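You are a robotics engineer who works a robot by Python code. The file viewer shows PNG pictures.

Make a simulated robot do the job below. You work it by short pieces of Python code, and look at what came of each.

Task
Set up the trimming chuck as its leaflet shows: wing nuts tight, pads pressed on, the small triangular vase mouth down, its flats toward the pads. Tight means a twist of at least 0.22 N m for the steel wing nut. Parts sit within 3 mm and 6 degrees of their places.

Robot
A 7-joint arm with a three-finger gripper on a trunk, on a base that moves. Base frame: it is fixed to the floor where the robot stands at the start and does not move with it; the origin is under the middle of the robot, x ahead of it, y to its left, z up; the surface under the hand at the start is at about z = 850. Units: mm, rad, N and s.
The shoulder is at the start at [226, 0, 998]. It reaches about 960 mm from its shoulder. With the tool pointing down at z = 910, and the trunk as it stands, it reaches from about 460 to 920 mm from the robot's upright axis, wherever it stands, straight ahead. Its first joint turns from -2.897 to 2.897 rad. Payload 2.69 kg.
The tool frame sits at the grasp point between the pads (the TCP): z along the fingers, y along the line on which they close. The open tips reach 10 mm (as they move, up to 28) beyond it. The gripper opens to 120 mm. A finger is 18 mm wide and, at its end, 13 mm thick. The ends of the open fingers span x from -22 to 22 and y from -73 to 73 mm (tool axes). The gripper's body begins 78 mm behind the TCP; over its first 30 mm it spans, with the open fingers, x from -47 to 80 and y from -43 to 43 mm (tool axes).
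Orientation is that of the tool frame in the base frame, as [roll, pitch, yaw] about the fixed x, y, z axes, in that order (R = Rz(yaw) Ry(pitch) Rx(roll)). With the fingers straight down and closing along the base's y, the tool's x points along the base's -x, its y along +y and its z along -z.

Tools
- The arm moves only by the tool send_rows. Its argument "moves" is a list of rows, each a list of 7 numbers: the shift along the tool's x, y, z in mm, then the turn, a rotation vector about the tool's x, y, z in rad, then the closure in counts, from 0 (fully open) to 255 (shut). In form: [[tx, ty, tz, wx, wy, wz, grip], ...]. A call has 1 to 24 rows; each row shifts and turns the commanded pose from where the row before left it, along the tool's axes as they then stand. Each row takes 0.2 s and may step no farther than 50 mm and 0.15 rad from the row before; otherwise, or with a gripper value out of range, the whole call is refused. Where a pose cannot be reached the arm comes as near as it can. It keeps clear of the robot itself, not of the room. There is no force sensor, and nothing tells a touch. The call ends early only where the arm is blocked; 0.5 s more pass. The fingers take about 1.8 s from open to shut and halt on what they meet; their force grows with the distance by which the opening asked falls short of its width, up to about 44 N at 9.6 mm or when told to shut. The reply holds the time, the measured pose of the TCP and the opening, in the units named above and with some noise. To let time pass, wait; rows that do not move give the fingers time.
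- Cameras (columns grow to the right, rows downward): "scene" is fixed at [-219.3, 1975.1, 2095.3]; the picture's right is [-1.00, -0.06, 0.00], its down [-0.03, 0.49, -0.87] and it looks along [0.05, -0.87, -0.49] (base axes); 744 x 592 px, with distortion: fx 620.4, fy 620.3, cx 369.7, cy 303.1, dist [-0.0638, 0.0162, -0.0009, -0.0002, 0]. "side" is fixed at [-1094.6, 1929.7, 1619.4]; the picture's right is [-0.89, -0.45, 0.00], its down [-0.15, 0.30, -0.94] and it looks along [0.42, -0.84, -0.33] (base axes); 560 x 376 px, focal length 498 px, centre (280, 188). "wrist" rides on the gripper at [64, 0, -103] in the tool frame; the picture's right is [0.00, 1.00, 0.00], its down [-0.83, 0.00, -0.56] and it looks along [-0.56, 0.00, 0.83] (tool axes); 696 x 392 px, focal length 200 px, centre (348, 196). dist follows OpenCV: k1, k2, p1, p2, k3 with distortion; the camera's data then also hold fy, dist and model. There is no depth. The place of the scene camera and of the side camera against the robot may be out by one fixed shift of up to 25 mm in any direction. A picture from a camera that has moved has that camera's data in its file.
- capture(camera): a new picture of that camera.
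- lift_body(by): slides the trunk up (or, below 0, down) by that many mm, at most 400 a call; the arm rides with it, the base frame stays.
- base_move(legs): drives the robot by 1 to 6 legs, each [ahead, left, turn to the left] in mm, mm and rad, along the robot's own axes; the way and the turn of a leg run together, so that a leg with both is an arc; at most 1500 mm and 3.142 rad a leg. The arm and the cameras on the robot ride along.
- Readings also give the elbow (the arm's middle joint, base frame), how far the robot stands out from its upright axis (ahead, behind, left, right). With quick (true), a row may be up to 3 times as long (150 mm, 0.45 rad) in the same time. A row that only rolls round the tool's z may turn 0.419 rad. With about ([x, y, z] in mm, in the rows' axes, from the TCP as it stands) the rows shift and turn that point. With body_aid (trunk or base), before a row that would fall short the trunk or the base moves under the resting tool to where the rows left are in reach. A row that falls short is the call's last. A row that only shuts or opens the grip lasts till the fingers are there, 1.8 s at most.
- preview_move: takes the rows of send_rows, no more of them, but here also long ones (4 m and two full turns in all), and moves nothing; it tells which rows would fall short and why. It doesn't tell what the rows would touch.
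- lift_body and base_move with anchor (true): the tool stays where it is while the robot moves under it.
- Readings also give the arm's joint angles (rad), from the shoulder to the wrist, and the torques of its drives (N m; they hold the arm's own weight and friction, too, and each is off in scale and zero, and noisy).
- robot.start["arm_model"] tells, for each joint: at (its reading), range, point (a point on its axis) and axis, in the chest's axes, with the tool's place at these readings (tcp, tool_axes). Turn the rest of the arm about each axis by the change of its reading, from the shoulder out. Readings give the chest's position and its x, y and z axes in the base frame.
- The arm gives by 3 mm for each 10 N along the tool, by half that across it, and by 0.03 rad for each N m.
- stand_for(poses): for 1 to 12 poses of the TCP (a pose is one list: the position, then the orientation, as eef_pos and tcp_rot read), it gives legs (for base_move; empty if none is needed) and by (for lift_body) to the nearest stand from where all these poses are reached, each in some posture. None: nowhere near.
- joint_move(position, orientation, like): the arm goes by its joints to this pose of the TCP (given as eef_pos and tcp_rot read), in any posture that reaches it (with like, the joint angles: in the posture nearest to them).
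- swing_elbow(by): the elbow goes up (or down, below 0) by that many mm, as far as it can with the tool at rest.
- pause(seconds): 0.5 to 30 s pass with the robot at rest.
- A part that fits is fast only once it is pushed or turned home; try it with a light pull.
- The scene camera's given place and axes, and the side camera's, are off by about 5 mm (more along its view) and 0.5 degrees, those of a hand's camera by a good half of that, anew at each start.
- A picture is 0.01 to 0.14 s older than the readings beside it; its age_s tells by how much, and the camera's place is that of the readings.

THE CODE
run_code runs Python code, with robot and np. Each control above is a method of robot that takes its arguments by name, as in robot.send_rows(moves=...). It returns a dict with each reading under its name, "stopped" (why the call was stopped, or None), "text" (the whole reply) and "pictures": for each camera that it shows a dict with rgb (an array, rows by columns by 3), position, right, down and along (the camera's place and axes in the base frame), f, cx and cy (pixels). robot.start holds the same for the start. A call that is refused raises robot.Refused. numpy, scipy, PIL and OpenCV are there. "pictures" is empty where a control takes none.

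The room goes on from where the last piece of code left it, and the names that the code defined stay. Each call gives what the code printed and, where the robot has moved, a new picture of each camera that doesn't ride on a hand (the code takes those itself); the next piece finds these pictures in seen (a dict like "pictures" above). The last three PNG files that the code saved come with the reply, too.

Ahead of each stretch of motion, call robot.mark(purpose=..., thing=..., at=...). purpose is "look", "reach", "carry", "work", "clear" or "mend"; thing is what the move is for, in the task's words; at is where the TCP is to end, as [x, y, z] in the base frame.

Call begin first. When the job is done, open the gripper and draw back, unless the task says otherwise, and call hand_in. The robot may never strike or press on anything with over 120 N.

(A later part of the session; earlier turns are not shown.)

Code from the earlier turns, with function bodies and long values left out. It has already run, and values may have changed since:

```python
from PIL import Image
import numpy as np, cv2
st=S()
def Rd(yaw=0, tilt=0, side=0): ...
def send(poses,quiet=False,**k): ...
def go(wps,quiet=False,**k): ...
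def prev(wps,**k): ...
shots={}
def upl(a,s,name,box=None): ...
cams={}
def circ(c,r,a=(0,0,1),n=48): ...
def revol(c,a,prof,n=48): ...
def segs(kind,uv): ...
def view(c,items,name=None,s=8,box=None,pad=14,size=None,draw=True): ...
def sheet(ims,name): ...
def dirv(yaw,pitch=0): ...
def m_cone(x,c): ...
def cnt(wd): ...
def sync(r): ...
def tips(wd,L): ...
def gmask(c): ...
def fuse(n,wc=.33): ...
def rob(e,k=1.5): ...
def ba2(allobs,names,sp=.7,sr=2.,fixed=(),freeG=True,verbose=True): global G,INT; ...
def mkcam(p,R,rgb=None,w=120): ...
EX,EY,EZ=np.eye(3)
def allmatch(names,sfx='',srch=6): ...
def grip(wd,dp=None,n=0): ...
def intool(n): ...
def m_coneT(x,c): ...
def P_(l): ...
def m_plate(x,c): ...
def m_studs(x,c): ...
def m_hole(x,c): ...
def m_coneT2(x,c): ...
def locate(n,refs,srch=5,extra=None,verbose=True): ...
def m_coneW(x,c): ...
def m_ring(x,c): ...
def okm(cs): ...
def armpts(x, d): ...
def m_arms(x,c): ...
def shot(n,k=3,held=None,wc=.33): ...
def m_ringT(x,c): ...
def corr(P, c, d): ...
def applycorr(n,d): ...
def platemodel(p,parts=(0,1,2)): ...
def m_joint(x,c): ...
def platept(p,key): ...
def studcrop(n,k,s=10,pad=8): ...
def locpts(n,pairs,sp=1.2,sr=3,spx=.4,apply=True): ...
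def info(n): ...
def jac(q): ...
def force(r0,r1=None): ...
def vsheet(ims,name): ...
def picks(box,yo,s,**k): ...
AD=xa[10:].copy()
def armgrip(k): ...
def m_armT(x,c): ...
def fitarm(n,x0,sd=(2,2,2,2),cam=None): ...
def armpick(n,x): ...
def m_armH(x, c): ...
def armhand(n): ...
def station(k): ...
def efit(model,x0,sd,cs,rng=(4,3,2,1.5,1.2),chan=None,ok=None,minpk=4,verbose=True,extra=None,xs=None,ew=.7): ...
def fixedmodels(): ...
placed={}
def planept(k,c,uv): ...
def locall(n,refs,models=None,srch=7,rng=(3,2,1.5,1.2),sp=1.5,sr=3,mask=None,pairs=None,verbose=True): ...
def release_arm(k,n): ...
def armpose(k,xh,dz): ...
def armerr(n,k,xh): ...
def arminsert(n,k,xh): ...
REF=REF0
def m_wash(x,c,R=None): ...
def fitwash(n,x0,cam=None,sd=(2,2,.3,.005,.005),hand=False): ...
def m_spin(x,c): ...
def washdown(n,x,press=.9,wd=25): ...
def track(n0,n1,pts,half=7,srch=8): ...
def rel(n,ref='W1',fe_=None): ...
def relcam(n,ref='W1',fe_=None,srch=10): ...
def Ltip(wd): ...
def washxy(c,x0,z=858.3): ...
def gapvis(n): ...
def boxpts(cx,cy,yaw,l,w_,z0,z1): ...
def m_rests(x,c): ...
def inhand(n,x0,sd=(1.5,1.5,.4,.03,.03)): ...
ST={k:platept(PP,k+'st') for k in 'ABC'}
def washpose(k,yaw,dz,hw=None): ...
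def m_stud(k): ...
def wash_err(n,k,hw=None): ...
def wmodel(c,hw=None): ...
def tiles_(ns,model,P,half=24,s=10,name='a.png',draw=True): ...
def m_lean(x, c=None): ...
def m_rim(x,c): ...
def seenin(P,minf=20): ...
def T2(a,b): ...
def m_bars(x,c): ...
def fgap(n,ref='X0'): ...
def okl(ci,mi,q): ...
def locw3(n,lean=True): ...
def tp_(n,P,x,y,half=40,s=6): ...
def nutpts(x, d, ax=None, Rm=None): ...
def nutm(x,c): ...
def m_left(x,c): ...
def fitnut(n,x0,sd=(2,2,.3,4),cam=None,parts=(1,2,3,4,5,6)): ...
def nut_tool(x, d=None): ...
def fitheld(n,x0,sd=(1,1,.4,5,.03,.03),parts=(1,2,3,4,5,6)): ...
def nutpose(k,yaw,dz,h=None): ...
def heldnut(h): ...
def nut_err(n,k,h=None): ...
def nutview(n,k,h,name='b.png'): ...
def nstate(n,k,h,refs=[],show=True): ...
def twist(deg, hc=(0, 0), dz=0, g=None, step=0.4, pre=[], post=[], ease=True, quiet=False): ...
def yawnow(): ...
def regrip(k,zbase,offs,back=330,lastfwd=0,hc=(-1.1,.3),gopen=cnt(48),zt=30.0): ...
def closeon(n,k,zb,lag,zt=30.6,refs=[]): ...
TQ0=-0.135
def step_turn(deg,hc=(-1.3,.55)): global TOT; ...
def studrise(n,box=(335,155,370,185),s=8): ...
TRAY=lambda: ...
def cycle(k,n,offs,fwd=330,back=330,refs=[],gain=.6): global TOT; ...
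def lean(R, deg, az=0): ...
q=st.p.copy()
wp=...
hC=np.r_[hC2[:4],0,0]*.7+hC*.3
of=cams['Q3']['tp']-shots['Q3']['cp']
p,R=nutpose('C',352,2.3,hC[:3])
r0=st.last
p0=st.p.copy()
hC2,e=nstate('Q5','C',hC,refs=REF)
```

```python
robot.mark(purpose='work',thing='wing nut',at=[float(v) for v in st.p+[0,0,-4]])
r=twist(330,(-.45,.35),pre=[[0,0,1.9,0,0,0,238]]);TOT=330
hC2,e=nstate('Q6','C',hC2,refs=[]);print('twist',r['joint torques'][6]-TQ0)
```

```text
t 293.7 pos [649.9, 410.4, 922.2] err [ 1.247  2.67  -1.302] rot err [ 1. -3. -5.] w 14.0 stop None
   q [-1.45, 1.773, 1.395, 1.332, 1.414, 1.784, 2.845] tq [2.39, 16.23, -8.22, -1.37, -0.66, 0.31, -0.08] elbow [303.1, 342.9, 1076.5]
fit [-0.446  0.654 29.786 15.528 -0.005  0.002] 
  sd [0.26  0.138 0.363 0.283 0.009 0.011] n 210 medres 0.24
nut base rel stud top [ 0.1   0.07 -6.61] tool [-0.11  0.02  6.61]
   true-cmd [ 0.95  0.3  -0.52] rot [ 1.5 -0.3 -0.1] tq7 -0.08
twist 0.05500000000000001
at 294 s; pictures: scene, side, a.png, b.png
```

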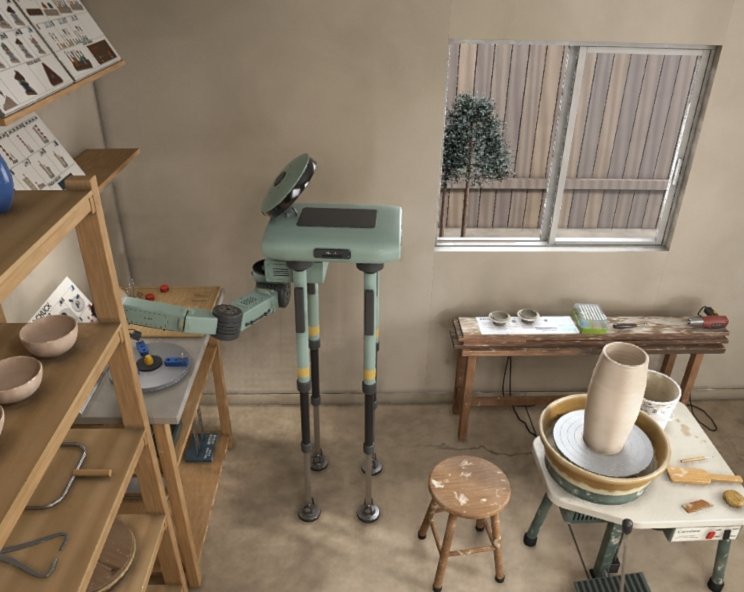

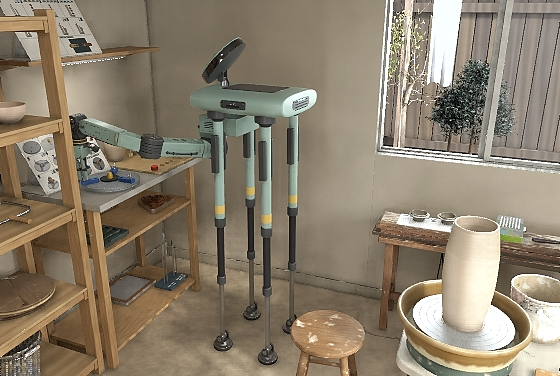

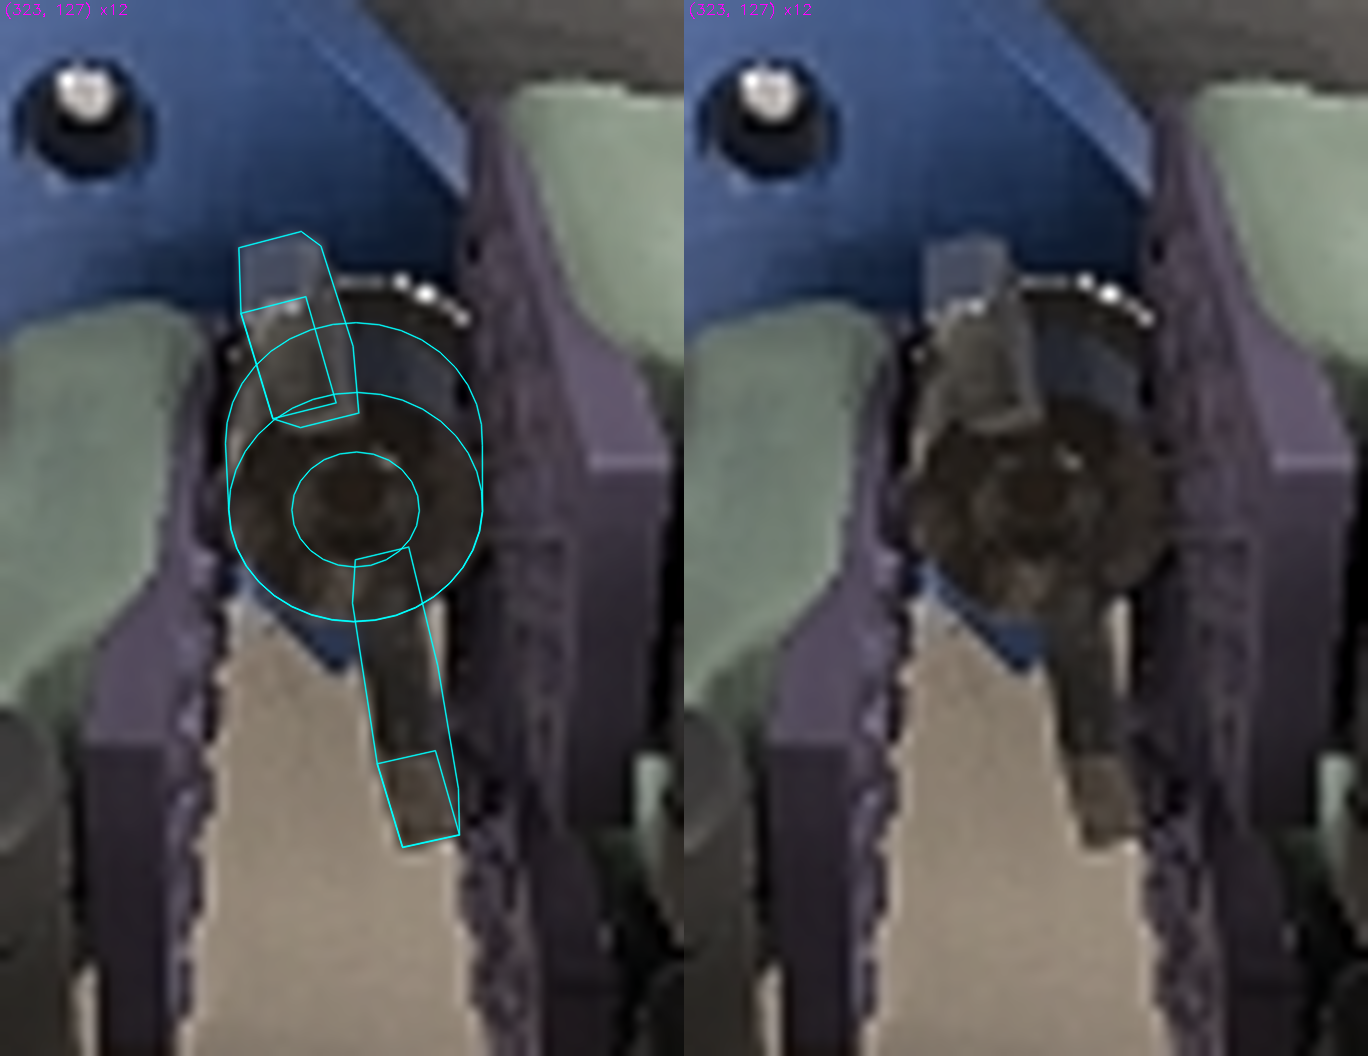

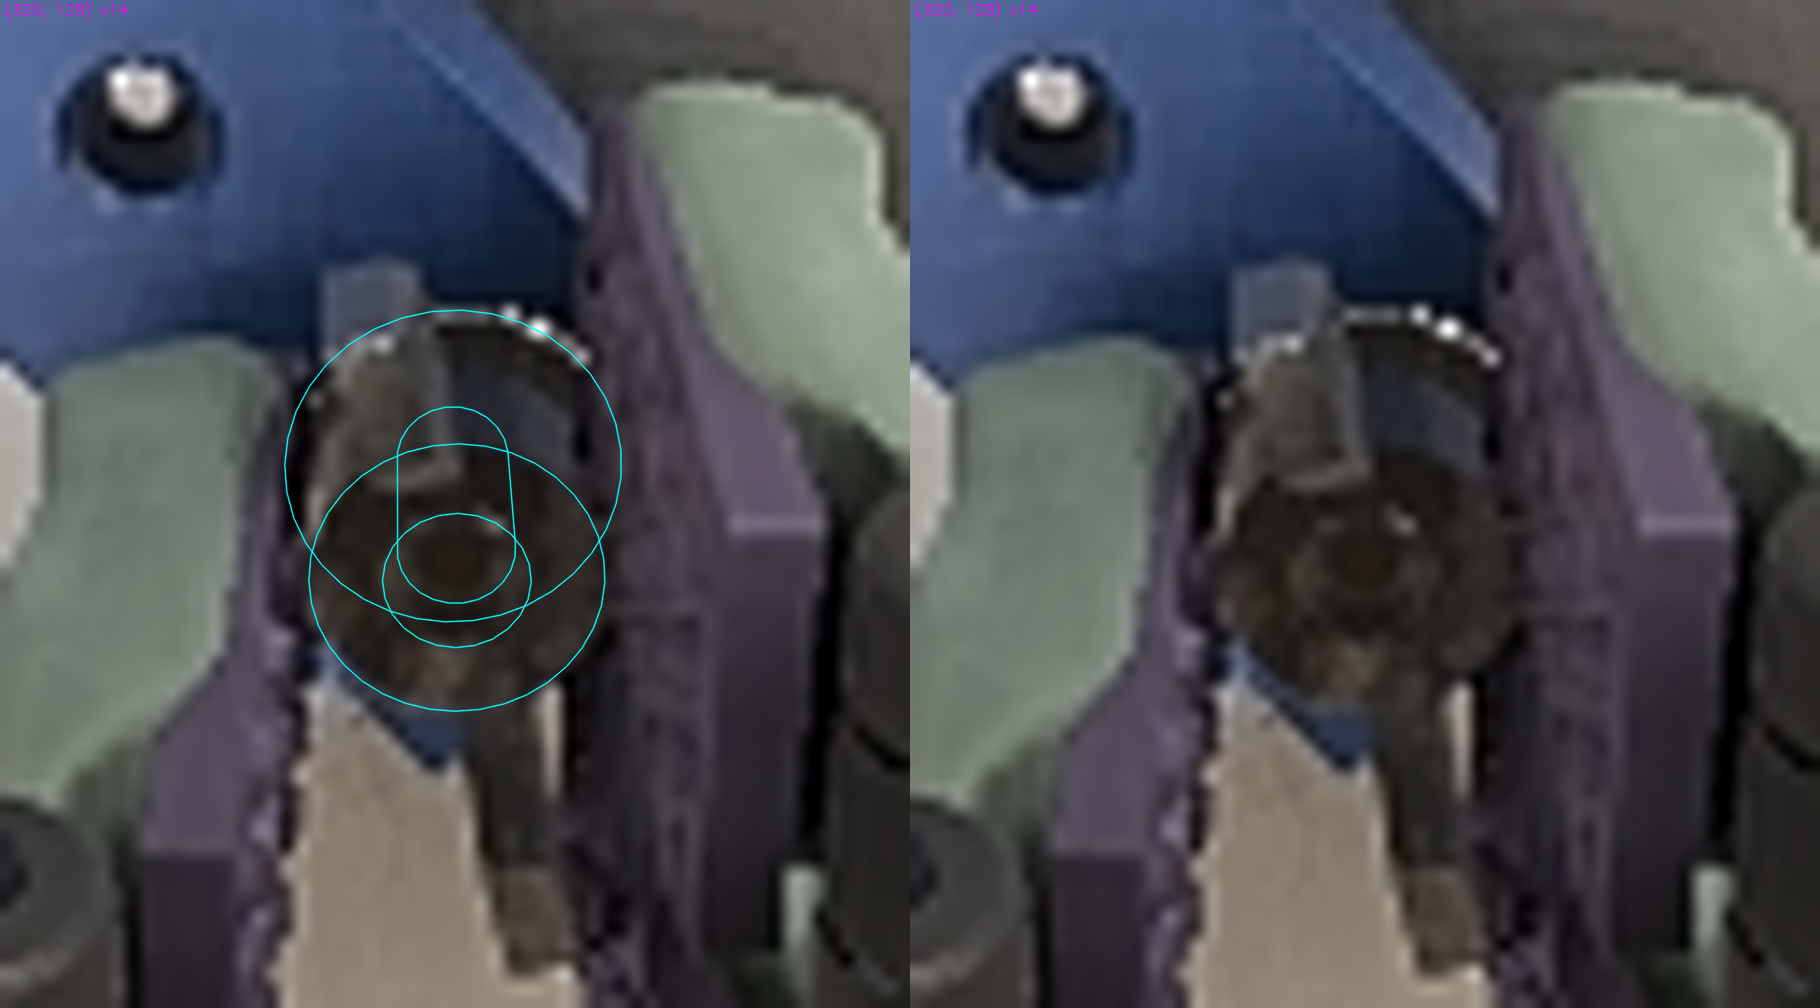

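```python
o0=np.array([1.0,.3,-1.6])
tq,of=cycle('C','Q7',o0)
assert tq<.2
tq,of=cycle('C','Q8',of*.4+o0*.6)
hC2,e=nstate('Q9','C',np.array([-1.1,.5,29.4,15,0,0]),refs=[],show=False)
```

```text
t 297.8 pos [647.3, 408.3, 922.0] err [-0.219  0.159 -2.389] rot err [ 2.  2. -1.] w 48.2 stop None
   q [-1.461, 1.995, 1.679, 1.339, 1.136, 1.573, -2.854] tq [0.05, 18.09, -8.01, -5.44, -0.12, 0.14, -0.2] elbow [298.0, 322.3, 1143.4]
fit [649.924 408.887 892.971 396.532] 
  sd [0.145 0.06  0.264 0.292] n 244 medres 0.26
nut in tool [-1.93  0.9  29.33]
lag 44.5 depth -6.84 true-cmd [ 0.44  0.   -2.09]
d [-0.75  0.36 -0.57]
t 303.3 pos [647.6, 408.2, 921.7] err [-0.747  0.436 -3.262] rot err [ 0.  3. -4.] w 14.8 stop None
   q [-1.449, 1.758, 1.377, 1.335, 1.431, 1.803, 2.841] tq [0.76, 21.27, -10.91, -3.27, -0.15, 0.09, -0.07] elbow [301.8, 344.9, 1073.5]
TOT 690 twist 0.07 w 14.8
t 307.9 pos [647.7, 409.9, 921.7] err [-0.042  1.639 -1.885] rot err [ 0. -1. -1.] w 47.6 stop None
   q [-1.461, 1.995, 1.676, 1.333, 1.134, 1.574, -2.85] tq [0.51, 17.31, -8.45, -5.49, 0.03, 0.24, -0.15] elbow [297.2, 323.8, 1137.7]
fit [649.807 408.859 891.868 398.106] 
  sd [0.143 0.059 0.259 0.297] n 245 medres 0.2
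nut in tool [-1.34  0.28 29.7 ]
lag 46.1 depth -7.94 true-cmd [ 0.7   0.44 -2.01]
d [-0.22 -0.2  -0.2 ]
t 312.8 pos [648.7, 410.1, 920.6] err [ 0.492  2.505 -3.183] rot err [ 1. -4. -8.] w 13.8 stop None
   q [-1.45, 1.754, 1.375, 1.339, 1.435, 1.796, 2.843] tq [0.38, 19.35, -9.47, -1.43, -0.61, 1.16, -0.11] elbow [303.7, 343.2, 1074.6]
TOT 1050 twist 0.03 w 13.8
fit [-0.238  0.71  29.416 15.63  -0.009  0.006] 
  sd [0.266 0.142 0.362 0.283 0.01  0.011] n 201 medres 0.23
nut base rel stud top [-0.18  0.01 -8.09] tool [0.17 0.07 8.09]
   true-cmd [ 1.31  0.43 -2.65] rot [ 0.7 -0.8 -0.8] tq7 -0.11
at 313 s; pictures: scene, side, b.png, a.png
```

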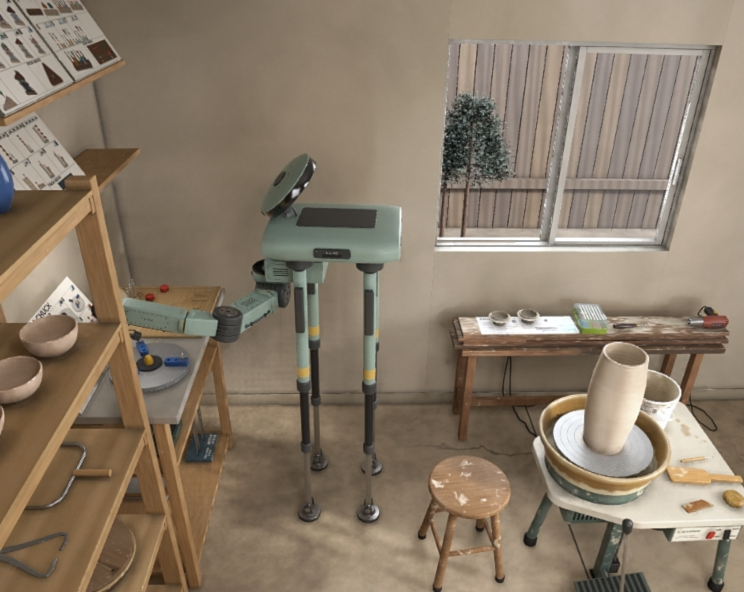

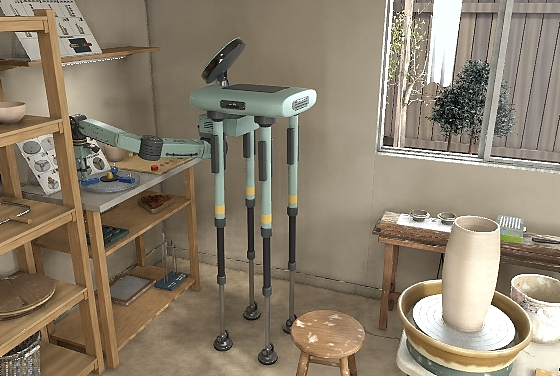

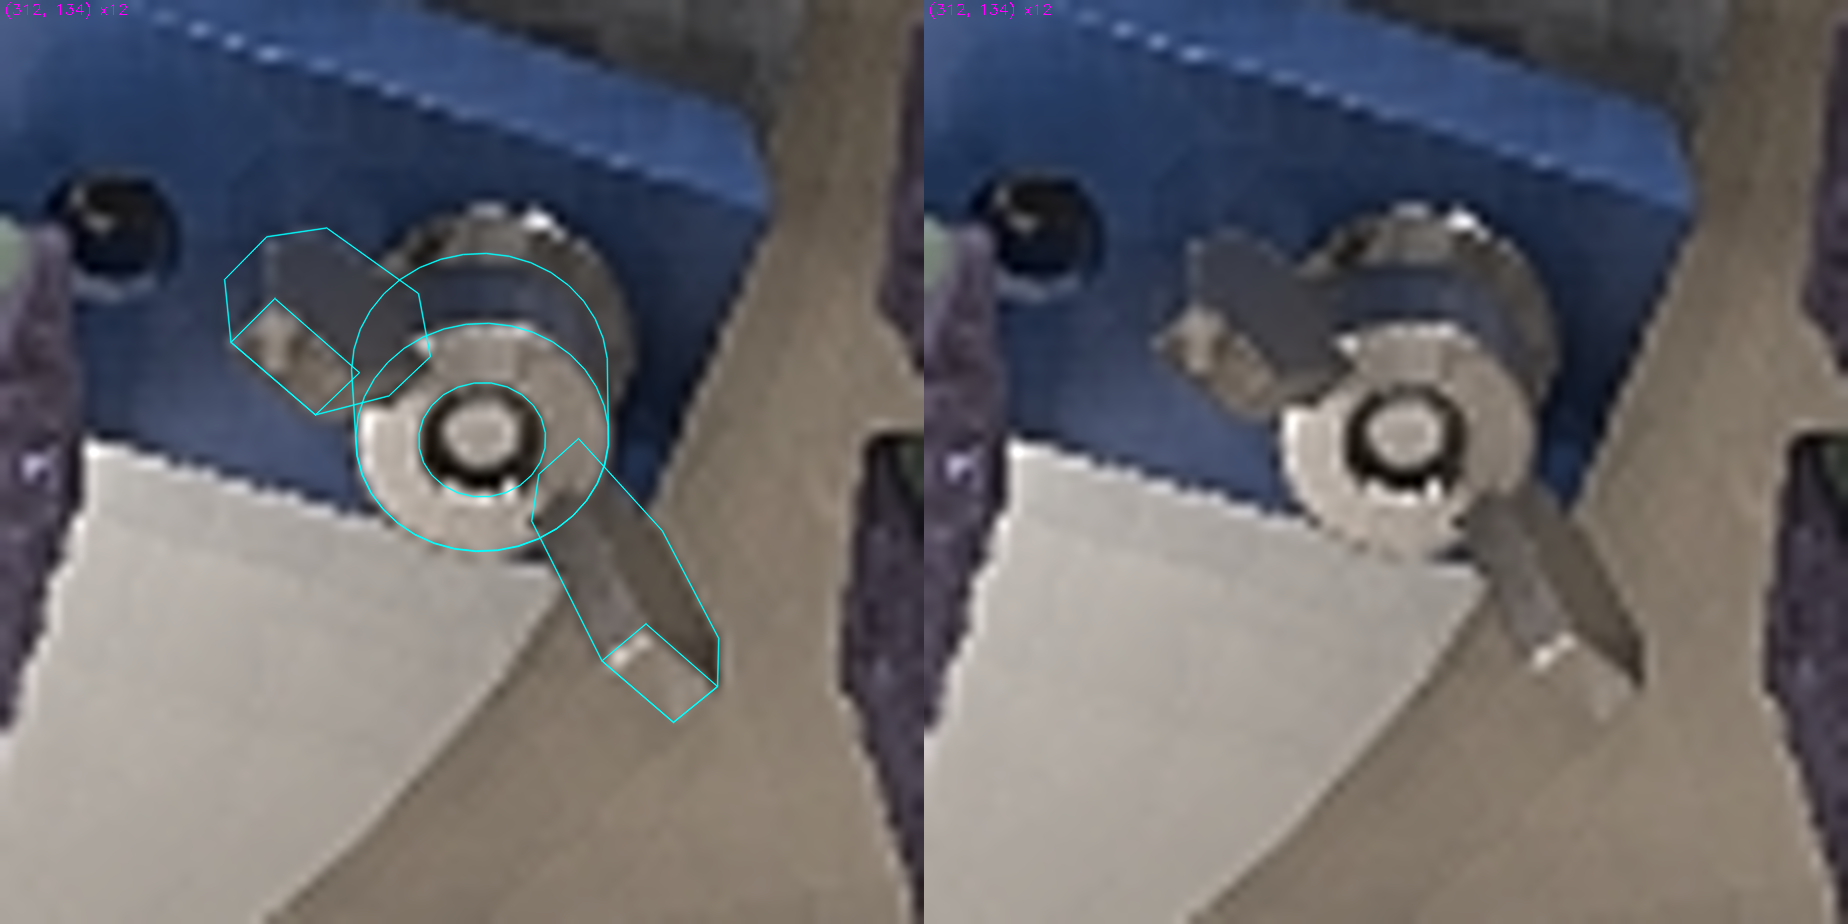

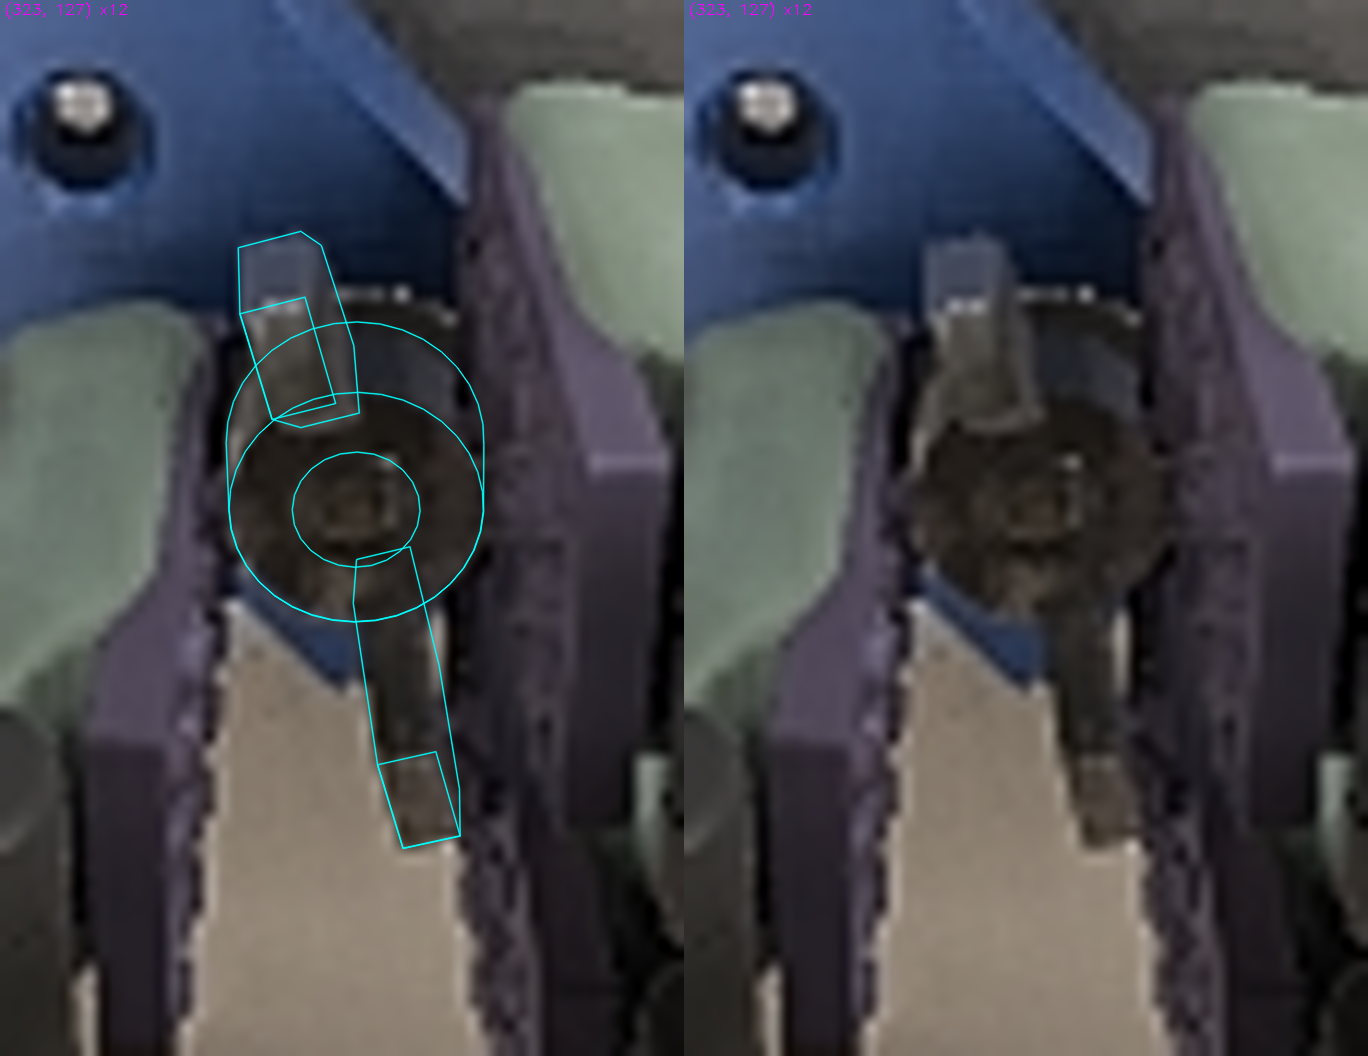

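```python
tq,of=cycle('C','Q10',[.8,.4,-2.0],fwd=330)
assert tq<.2
zb=ST['C'][2]-9.95
regrip('C',zb,np.array([.6,.4,-2.0]),back=150,hc=(-1.1,.5),zt=29.9)
d=closeon('Q11','C',zb,45,zt=29.9);print(d)
```

```text
t 316.5 pos [647.9, 408.0, 919.5] err [ 0.181 -0.041 -3.289] rot err [-1. -1.  1.] w 48.0 stop None
   q [-1.464, 1.983, 1.663, 1.337, 1.15, 1.58, -2.859] tq [0.86, 18.1, -8.35, -6.23, -0.1, 0.3, -0.04] elbow [295.7, 327.5, 1138.9]
fit [649.856 408.83  890.866 396.594] 
  sd [0.141 0.057 0.255 0.274] n 245 medres 0.18
nut in tool [-1.79  0.31 28.92]
lag 44.6 depth -8.94 true-cmd [ 0.33  0.65 -3.  ]
d [-0.62 -0.17 -0.98]
t 321.1 pos [649.1, 408.1, 921.1] err [ 0.675  0.741 -2.67 ] rot err [ 2. -1. -4.] w 14.5 stop None
   q [-1.45, 1.752, 1.368, 1.339, 1.44, 1.805, 2.84] tq [1.63, 19.99, -10.98, -1.41, -0.61, 0.25, -0.17] elbow [304.9, 345.4, 1068.6]
TOT 1410 twist -0.04 w 14.5
t 324.3 pos [650.1, 409.1, 919.6] err [-0.137  0.375 -2.156] rot err [-4.  4. -1.] w 48.2 stop None
   q [-1.459, 1.897, 1.566, 1.325, 1.251, 1.656, 0.258] tq [-0.07, 17.64, -8.68, -4.01, -0.15, 0.11, -0.17] elbow [299.4, 332.3, 1114.0]
fit [649.378 408.92  889.941 217.862] 
  sd [0.145 0.064 0.261 0.302] n 246 medres 0.26
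nut in tool [-1.66  0.36 29.1 ]
lag 45.9 depth -9.86 true-cmd [ 0.82  0.46 -2.71]
[-0.5004626541191747, -0.1261879978410315, -0.7992482604092643]
at 324 s; pictures: scene, side, b.png
```

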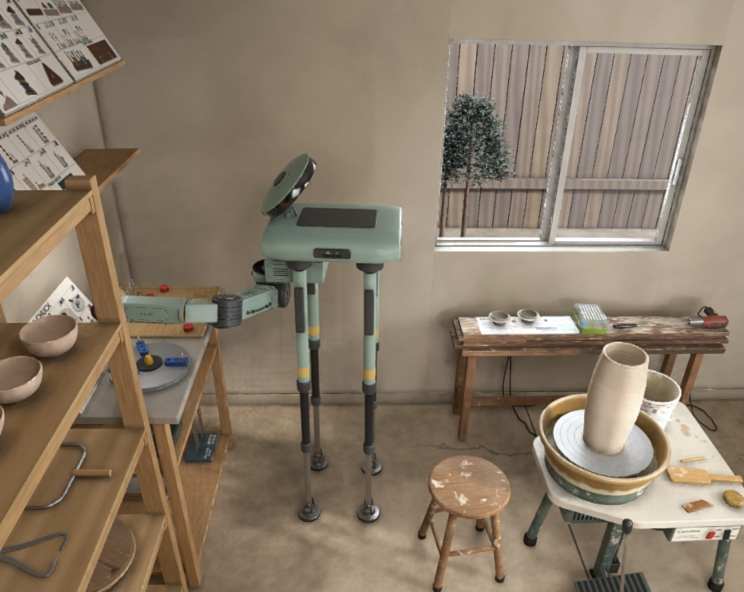

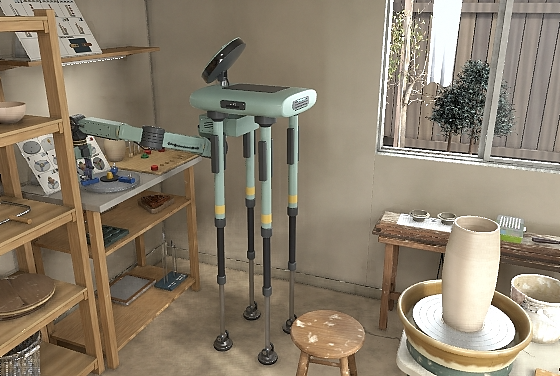

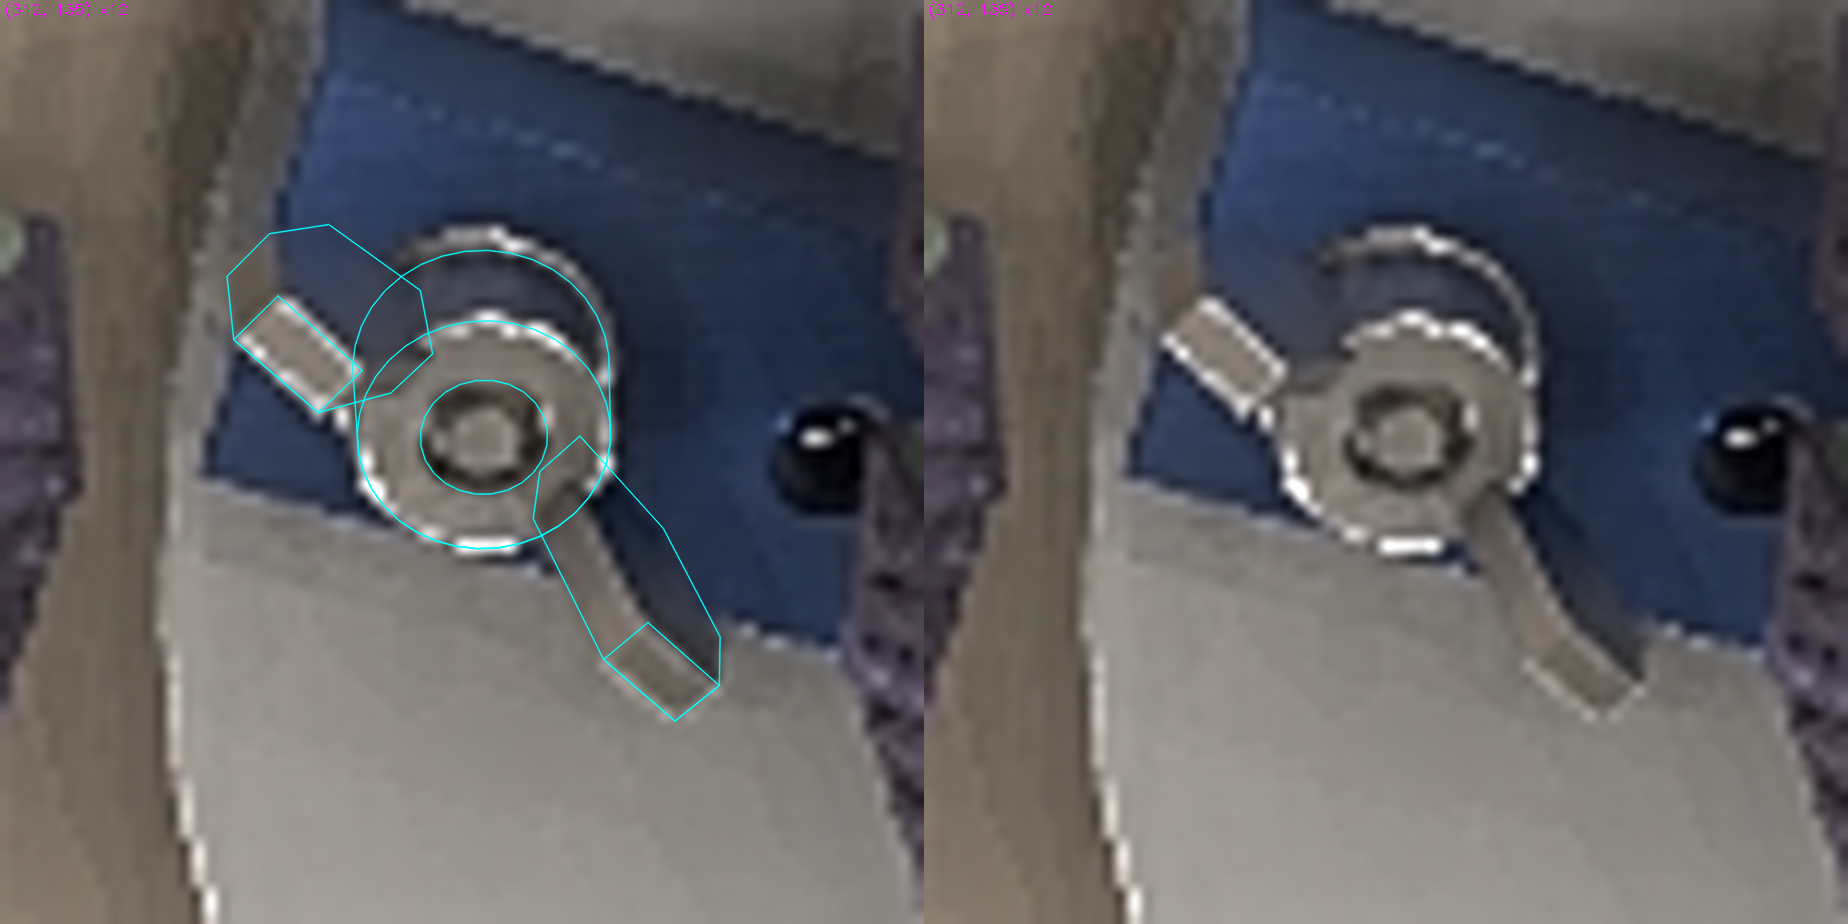

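```python
r=twist(28,(-1.1,.55),g=238,pre=[[d[0]*.6,d[1]*.6,d[2],0,0,0,cnt(30)],[0,0,0,0,0,0,238]],step=.3,ease=False);TOT+=58
tq=r['joint torques'][6]-TQ0;print(TOT,tq)
for i in range(6):
    if tq>.36: break
    tq=step_turn(22 if tq<.14 else 10)
c=shot('Q12');upl(shots['Q12']['rgb'],12,'a.png',(320,128,385,200))
```

```text
t 326.6 pos [650.1, 409.4, 920.9] err [ 0.102  1.151 -1.655] rot err [2. 2. 4.] w 14.5 stop None
   q [-1.461, 1.871, 1.527, 1.333, 1.292, 1.682, 0.73] tq [2.44, 18.63, -10.69, -3.63, -0.73, 0.35, 0.16] elbow [298.2, 336.0, 1104.3]
1468 0.29500000000000004
TOT 1478 yaw 134 twist 0.47 w 14.5 yaw err mrad 13 q7 0.892
at 327 s; pictures: scene, side, a.png
```

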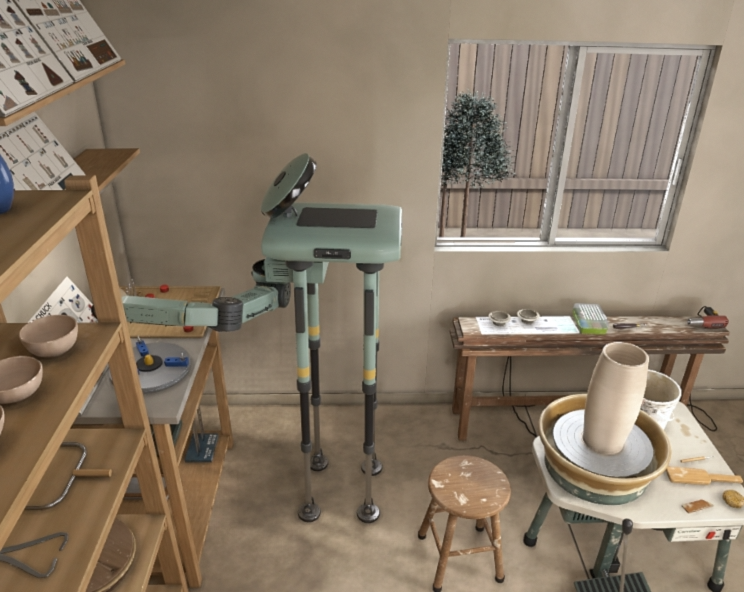

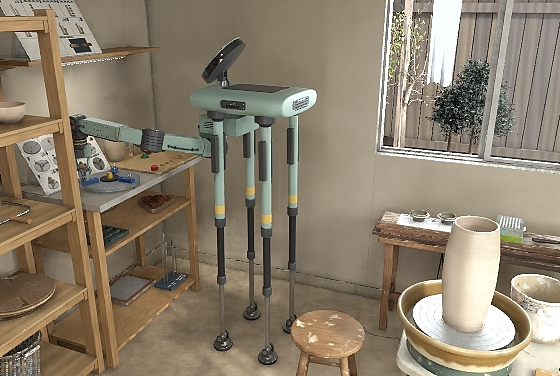

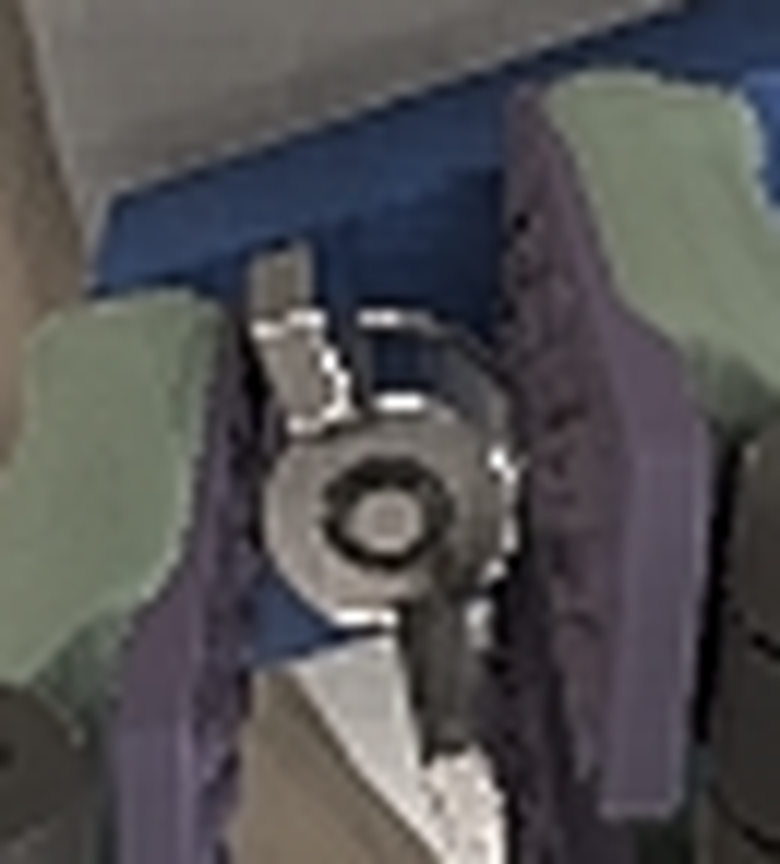

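```python
RT=np.array([(821,-138.5,953.5),(817.6,-102.6,953.5),(815.7,-68,953.5)])
def m_rod(xy,d,a=EZ):
    zb,zs,zt,R,r=d
    C=np.array([xy[0],xy[1],zb]);a=np.array(a,float)
    return [('hull',revol(C,a,[(16,R),(zs-zb,R)],24)),('hull',revol(C,a,[(zs-zb+2,r),(zt-zb-.6,r),(zt-zb,r-.6)],24))]
RD=np.array([856.7,937,953.5,5,3])
for T in RT: print([(a,b) for a,b,_ in seenin(T)][:24])
ns=['Q0','Q1','Y6','B7','Z5','w0','P1','X0']
L=sum([m_rod(T,RD) for T in RT],[])
ims=[]
for n in ns:
    c=cams[n];im=view(c,L,size=480,pad=12);cv2.putText(im,n,(4,40),0,.7,(255,0,255),2);a=np.zeros((490,490,3),np.uint8);a[:im.shape[0],:im.shape[1]]=im[:490,:490];ims.append(a)
Image.fromarray(np.vstack([np.hstack(ims[:4]),np.hstack(ims[4:])])).save('a.png')
print(placed['armA'],AD)
```

```text
[(63, 'Y6'), (65, 'Q2'), (74, 'Q1'), (88, 'Q0'), (107, 'B7r'), (108, 'B7'), (205, 'P9'), (208, 'P6')]
[(105, 'B8'), (106, 'B8r'), (128, 'B7'), (128, 'B7r'), (168, 'Z6'), (169, 'Z5'), (201, 'P9'), (204, 'P6'), (256, 'B13'), (272, 'C4')]
[(59, 'W3'), (187, 'Z6'), (189, 'Z5'), (248, 'C4'), (256, 'B13')]
[np.float64(484.479249665847), np.float64(294.3942439704036), np.float64(887.7), np.float64(364.7)] [14.487 61.539 13.958  5.492 17.19  23.961 49.57   3.5    5.164]
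at 327 s; pictures: a.png
```

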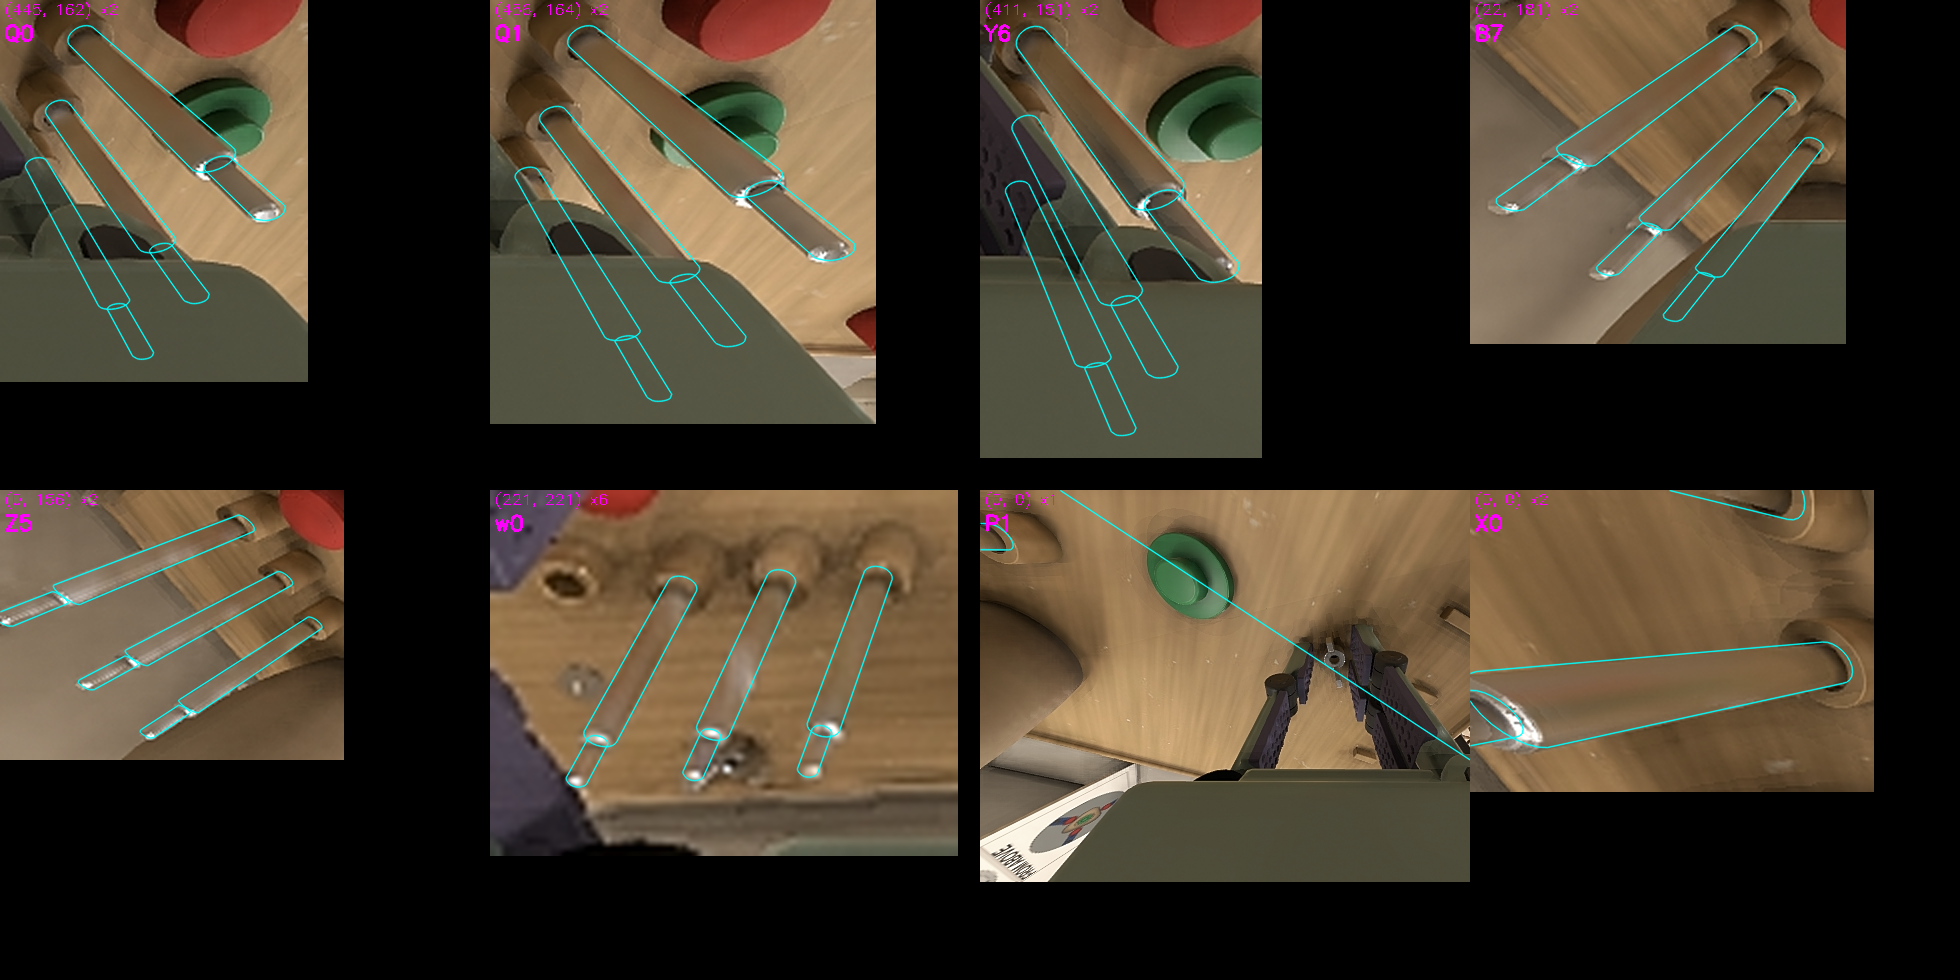

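```python
vs=['Q0','Q1','Q2','Y6','B7','B8','Z5','Z6','w0','W3']
cs=[cams[n] for n in vs];mk=[gmask(c) for c in cs]
def rodsm(x,c):
    L=[]
    for i in range(3):
        a=np.array([x[4*i+2],x[4*i+3],1.]);a/=np.linalg.norm(a)
        L+=m_rod(x[4*i:4*i+2],[856.7,*x[12:16]],a)
    return L
x0=np.r_[[v for T in RT for v in (T[0]+.5,T[1],0,0)],937,953.5,4.9,3]
xr=efit(rodsm,x0,[1.5,1.5,.01,.01]*3+[2,2,.5,.5],cs,rng=(3,2.5,2,1.5),minpk=6,ok=lambda ci,mi,q:mk[ci][int(q[1]),int(q[0])]>0)
L=rodsm(xr,None);ims=[]
for n in ['Q0','Q1','Y6','B7','B8','Z5']:
    c=cams[n];im=view(c,L,size=650,pad=8);cv2.putText(im,n,(4,40),0,.7,(255,0,255),2);a=np.zeros((650,650,3),np.uint8);a[:im.shape[0],:im.shape[1]]=im[:650,:650];ims.append(a)
Image.fromarray(np.vstack([np.hstack(ims[:3]),np.hstack(ims[3:])])).save('a.png')
Image.fromarray(view(cams['Q1'],L[:2],s=9,pad=20)).save('b.png')
upl(shots['P3']['rgb'],7,'c.png',(540,225,696,350))
```

```text
fit [ 822.648 -138.297   -0.002   -0.002  818.12  -103.721    0.01     0.011  815.132  -67.742    0.003    0.002  937.949  954.05     4.952    2.936] 
  sd [0.077 0.053 0.001 0.001 0.155 0.093 0.003 0.002 0.178 0.096 0.002 0.001 0.032 0.037 0.011 0.014] n 4379 medres 0.27
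at 327 s; pictures: a.png, b.png, c.png
```

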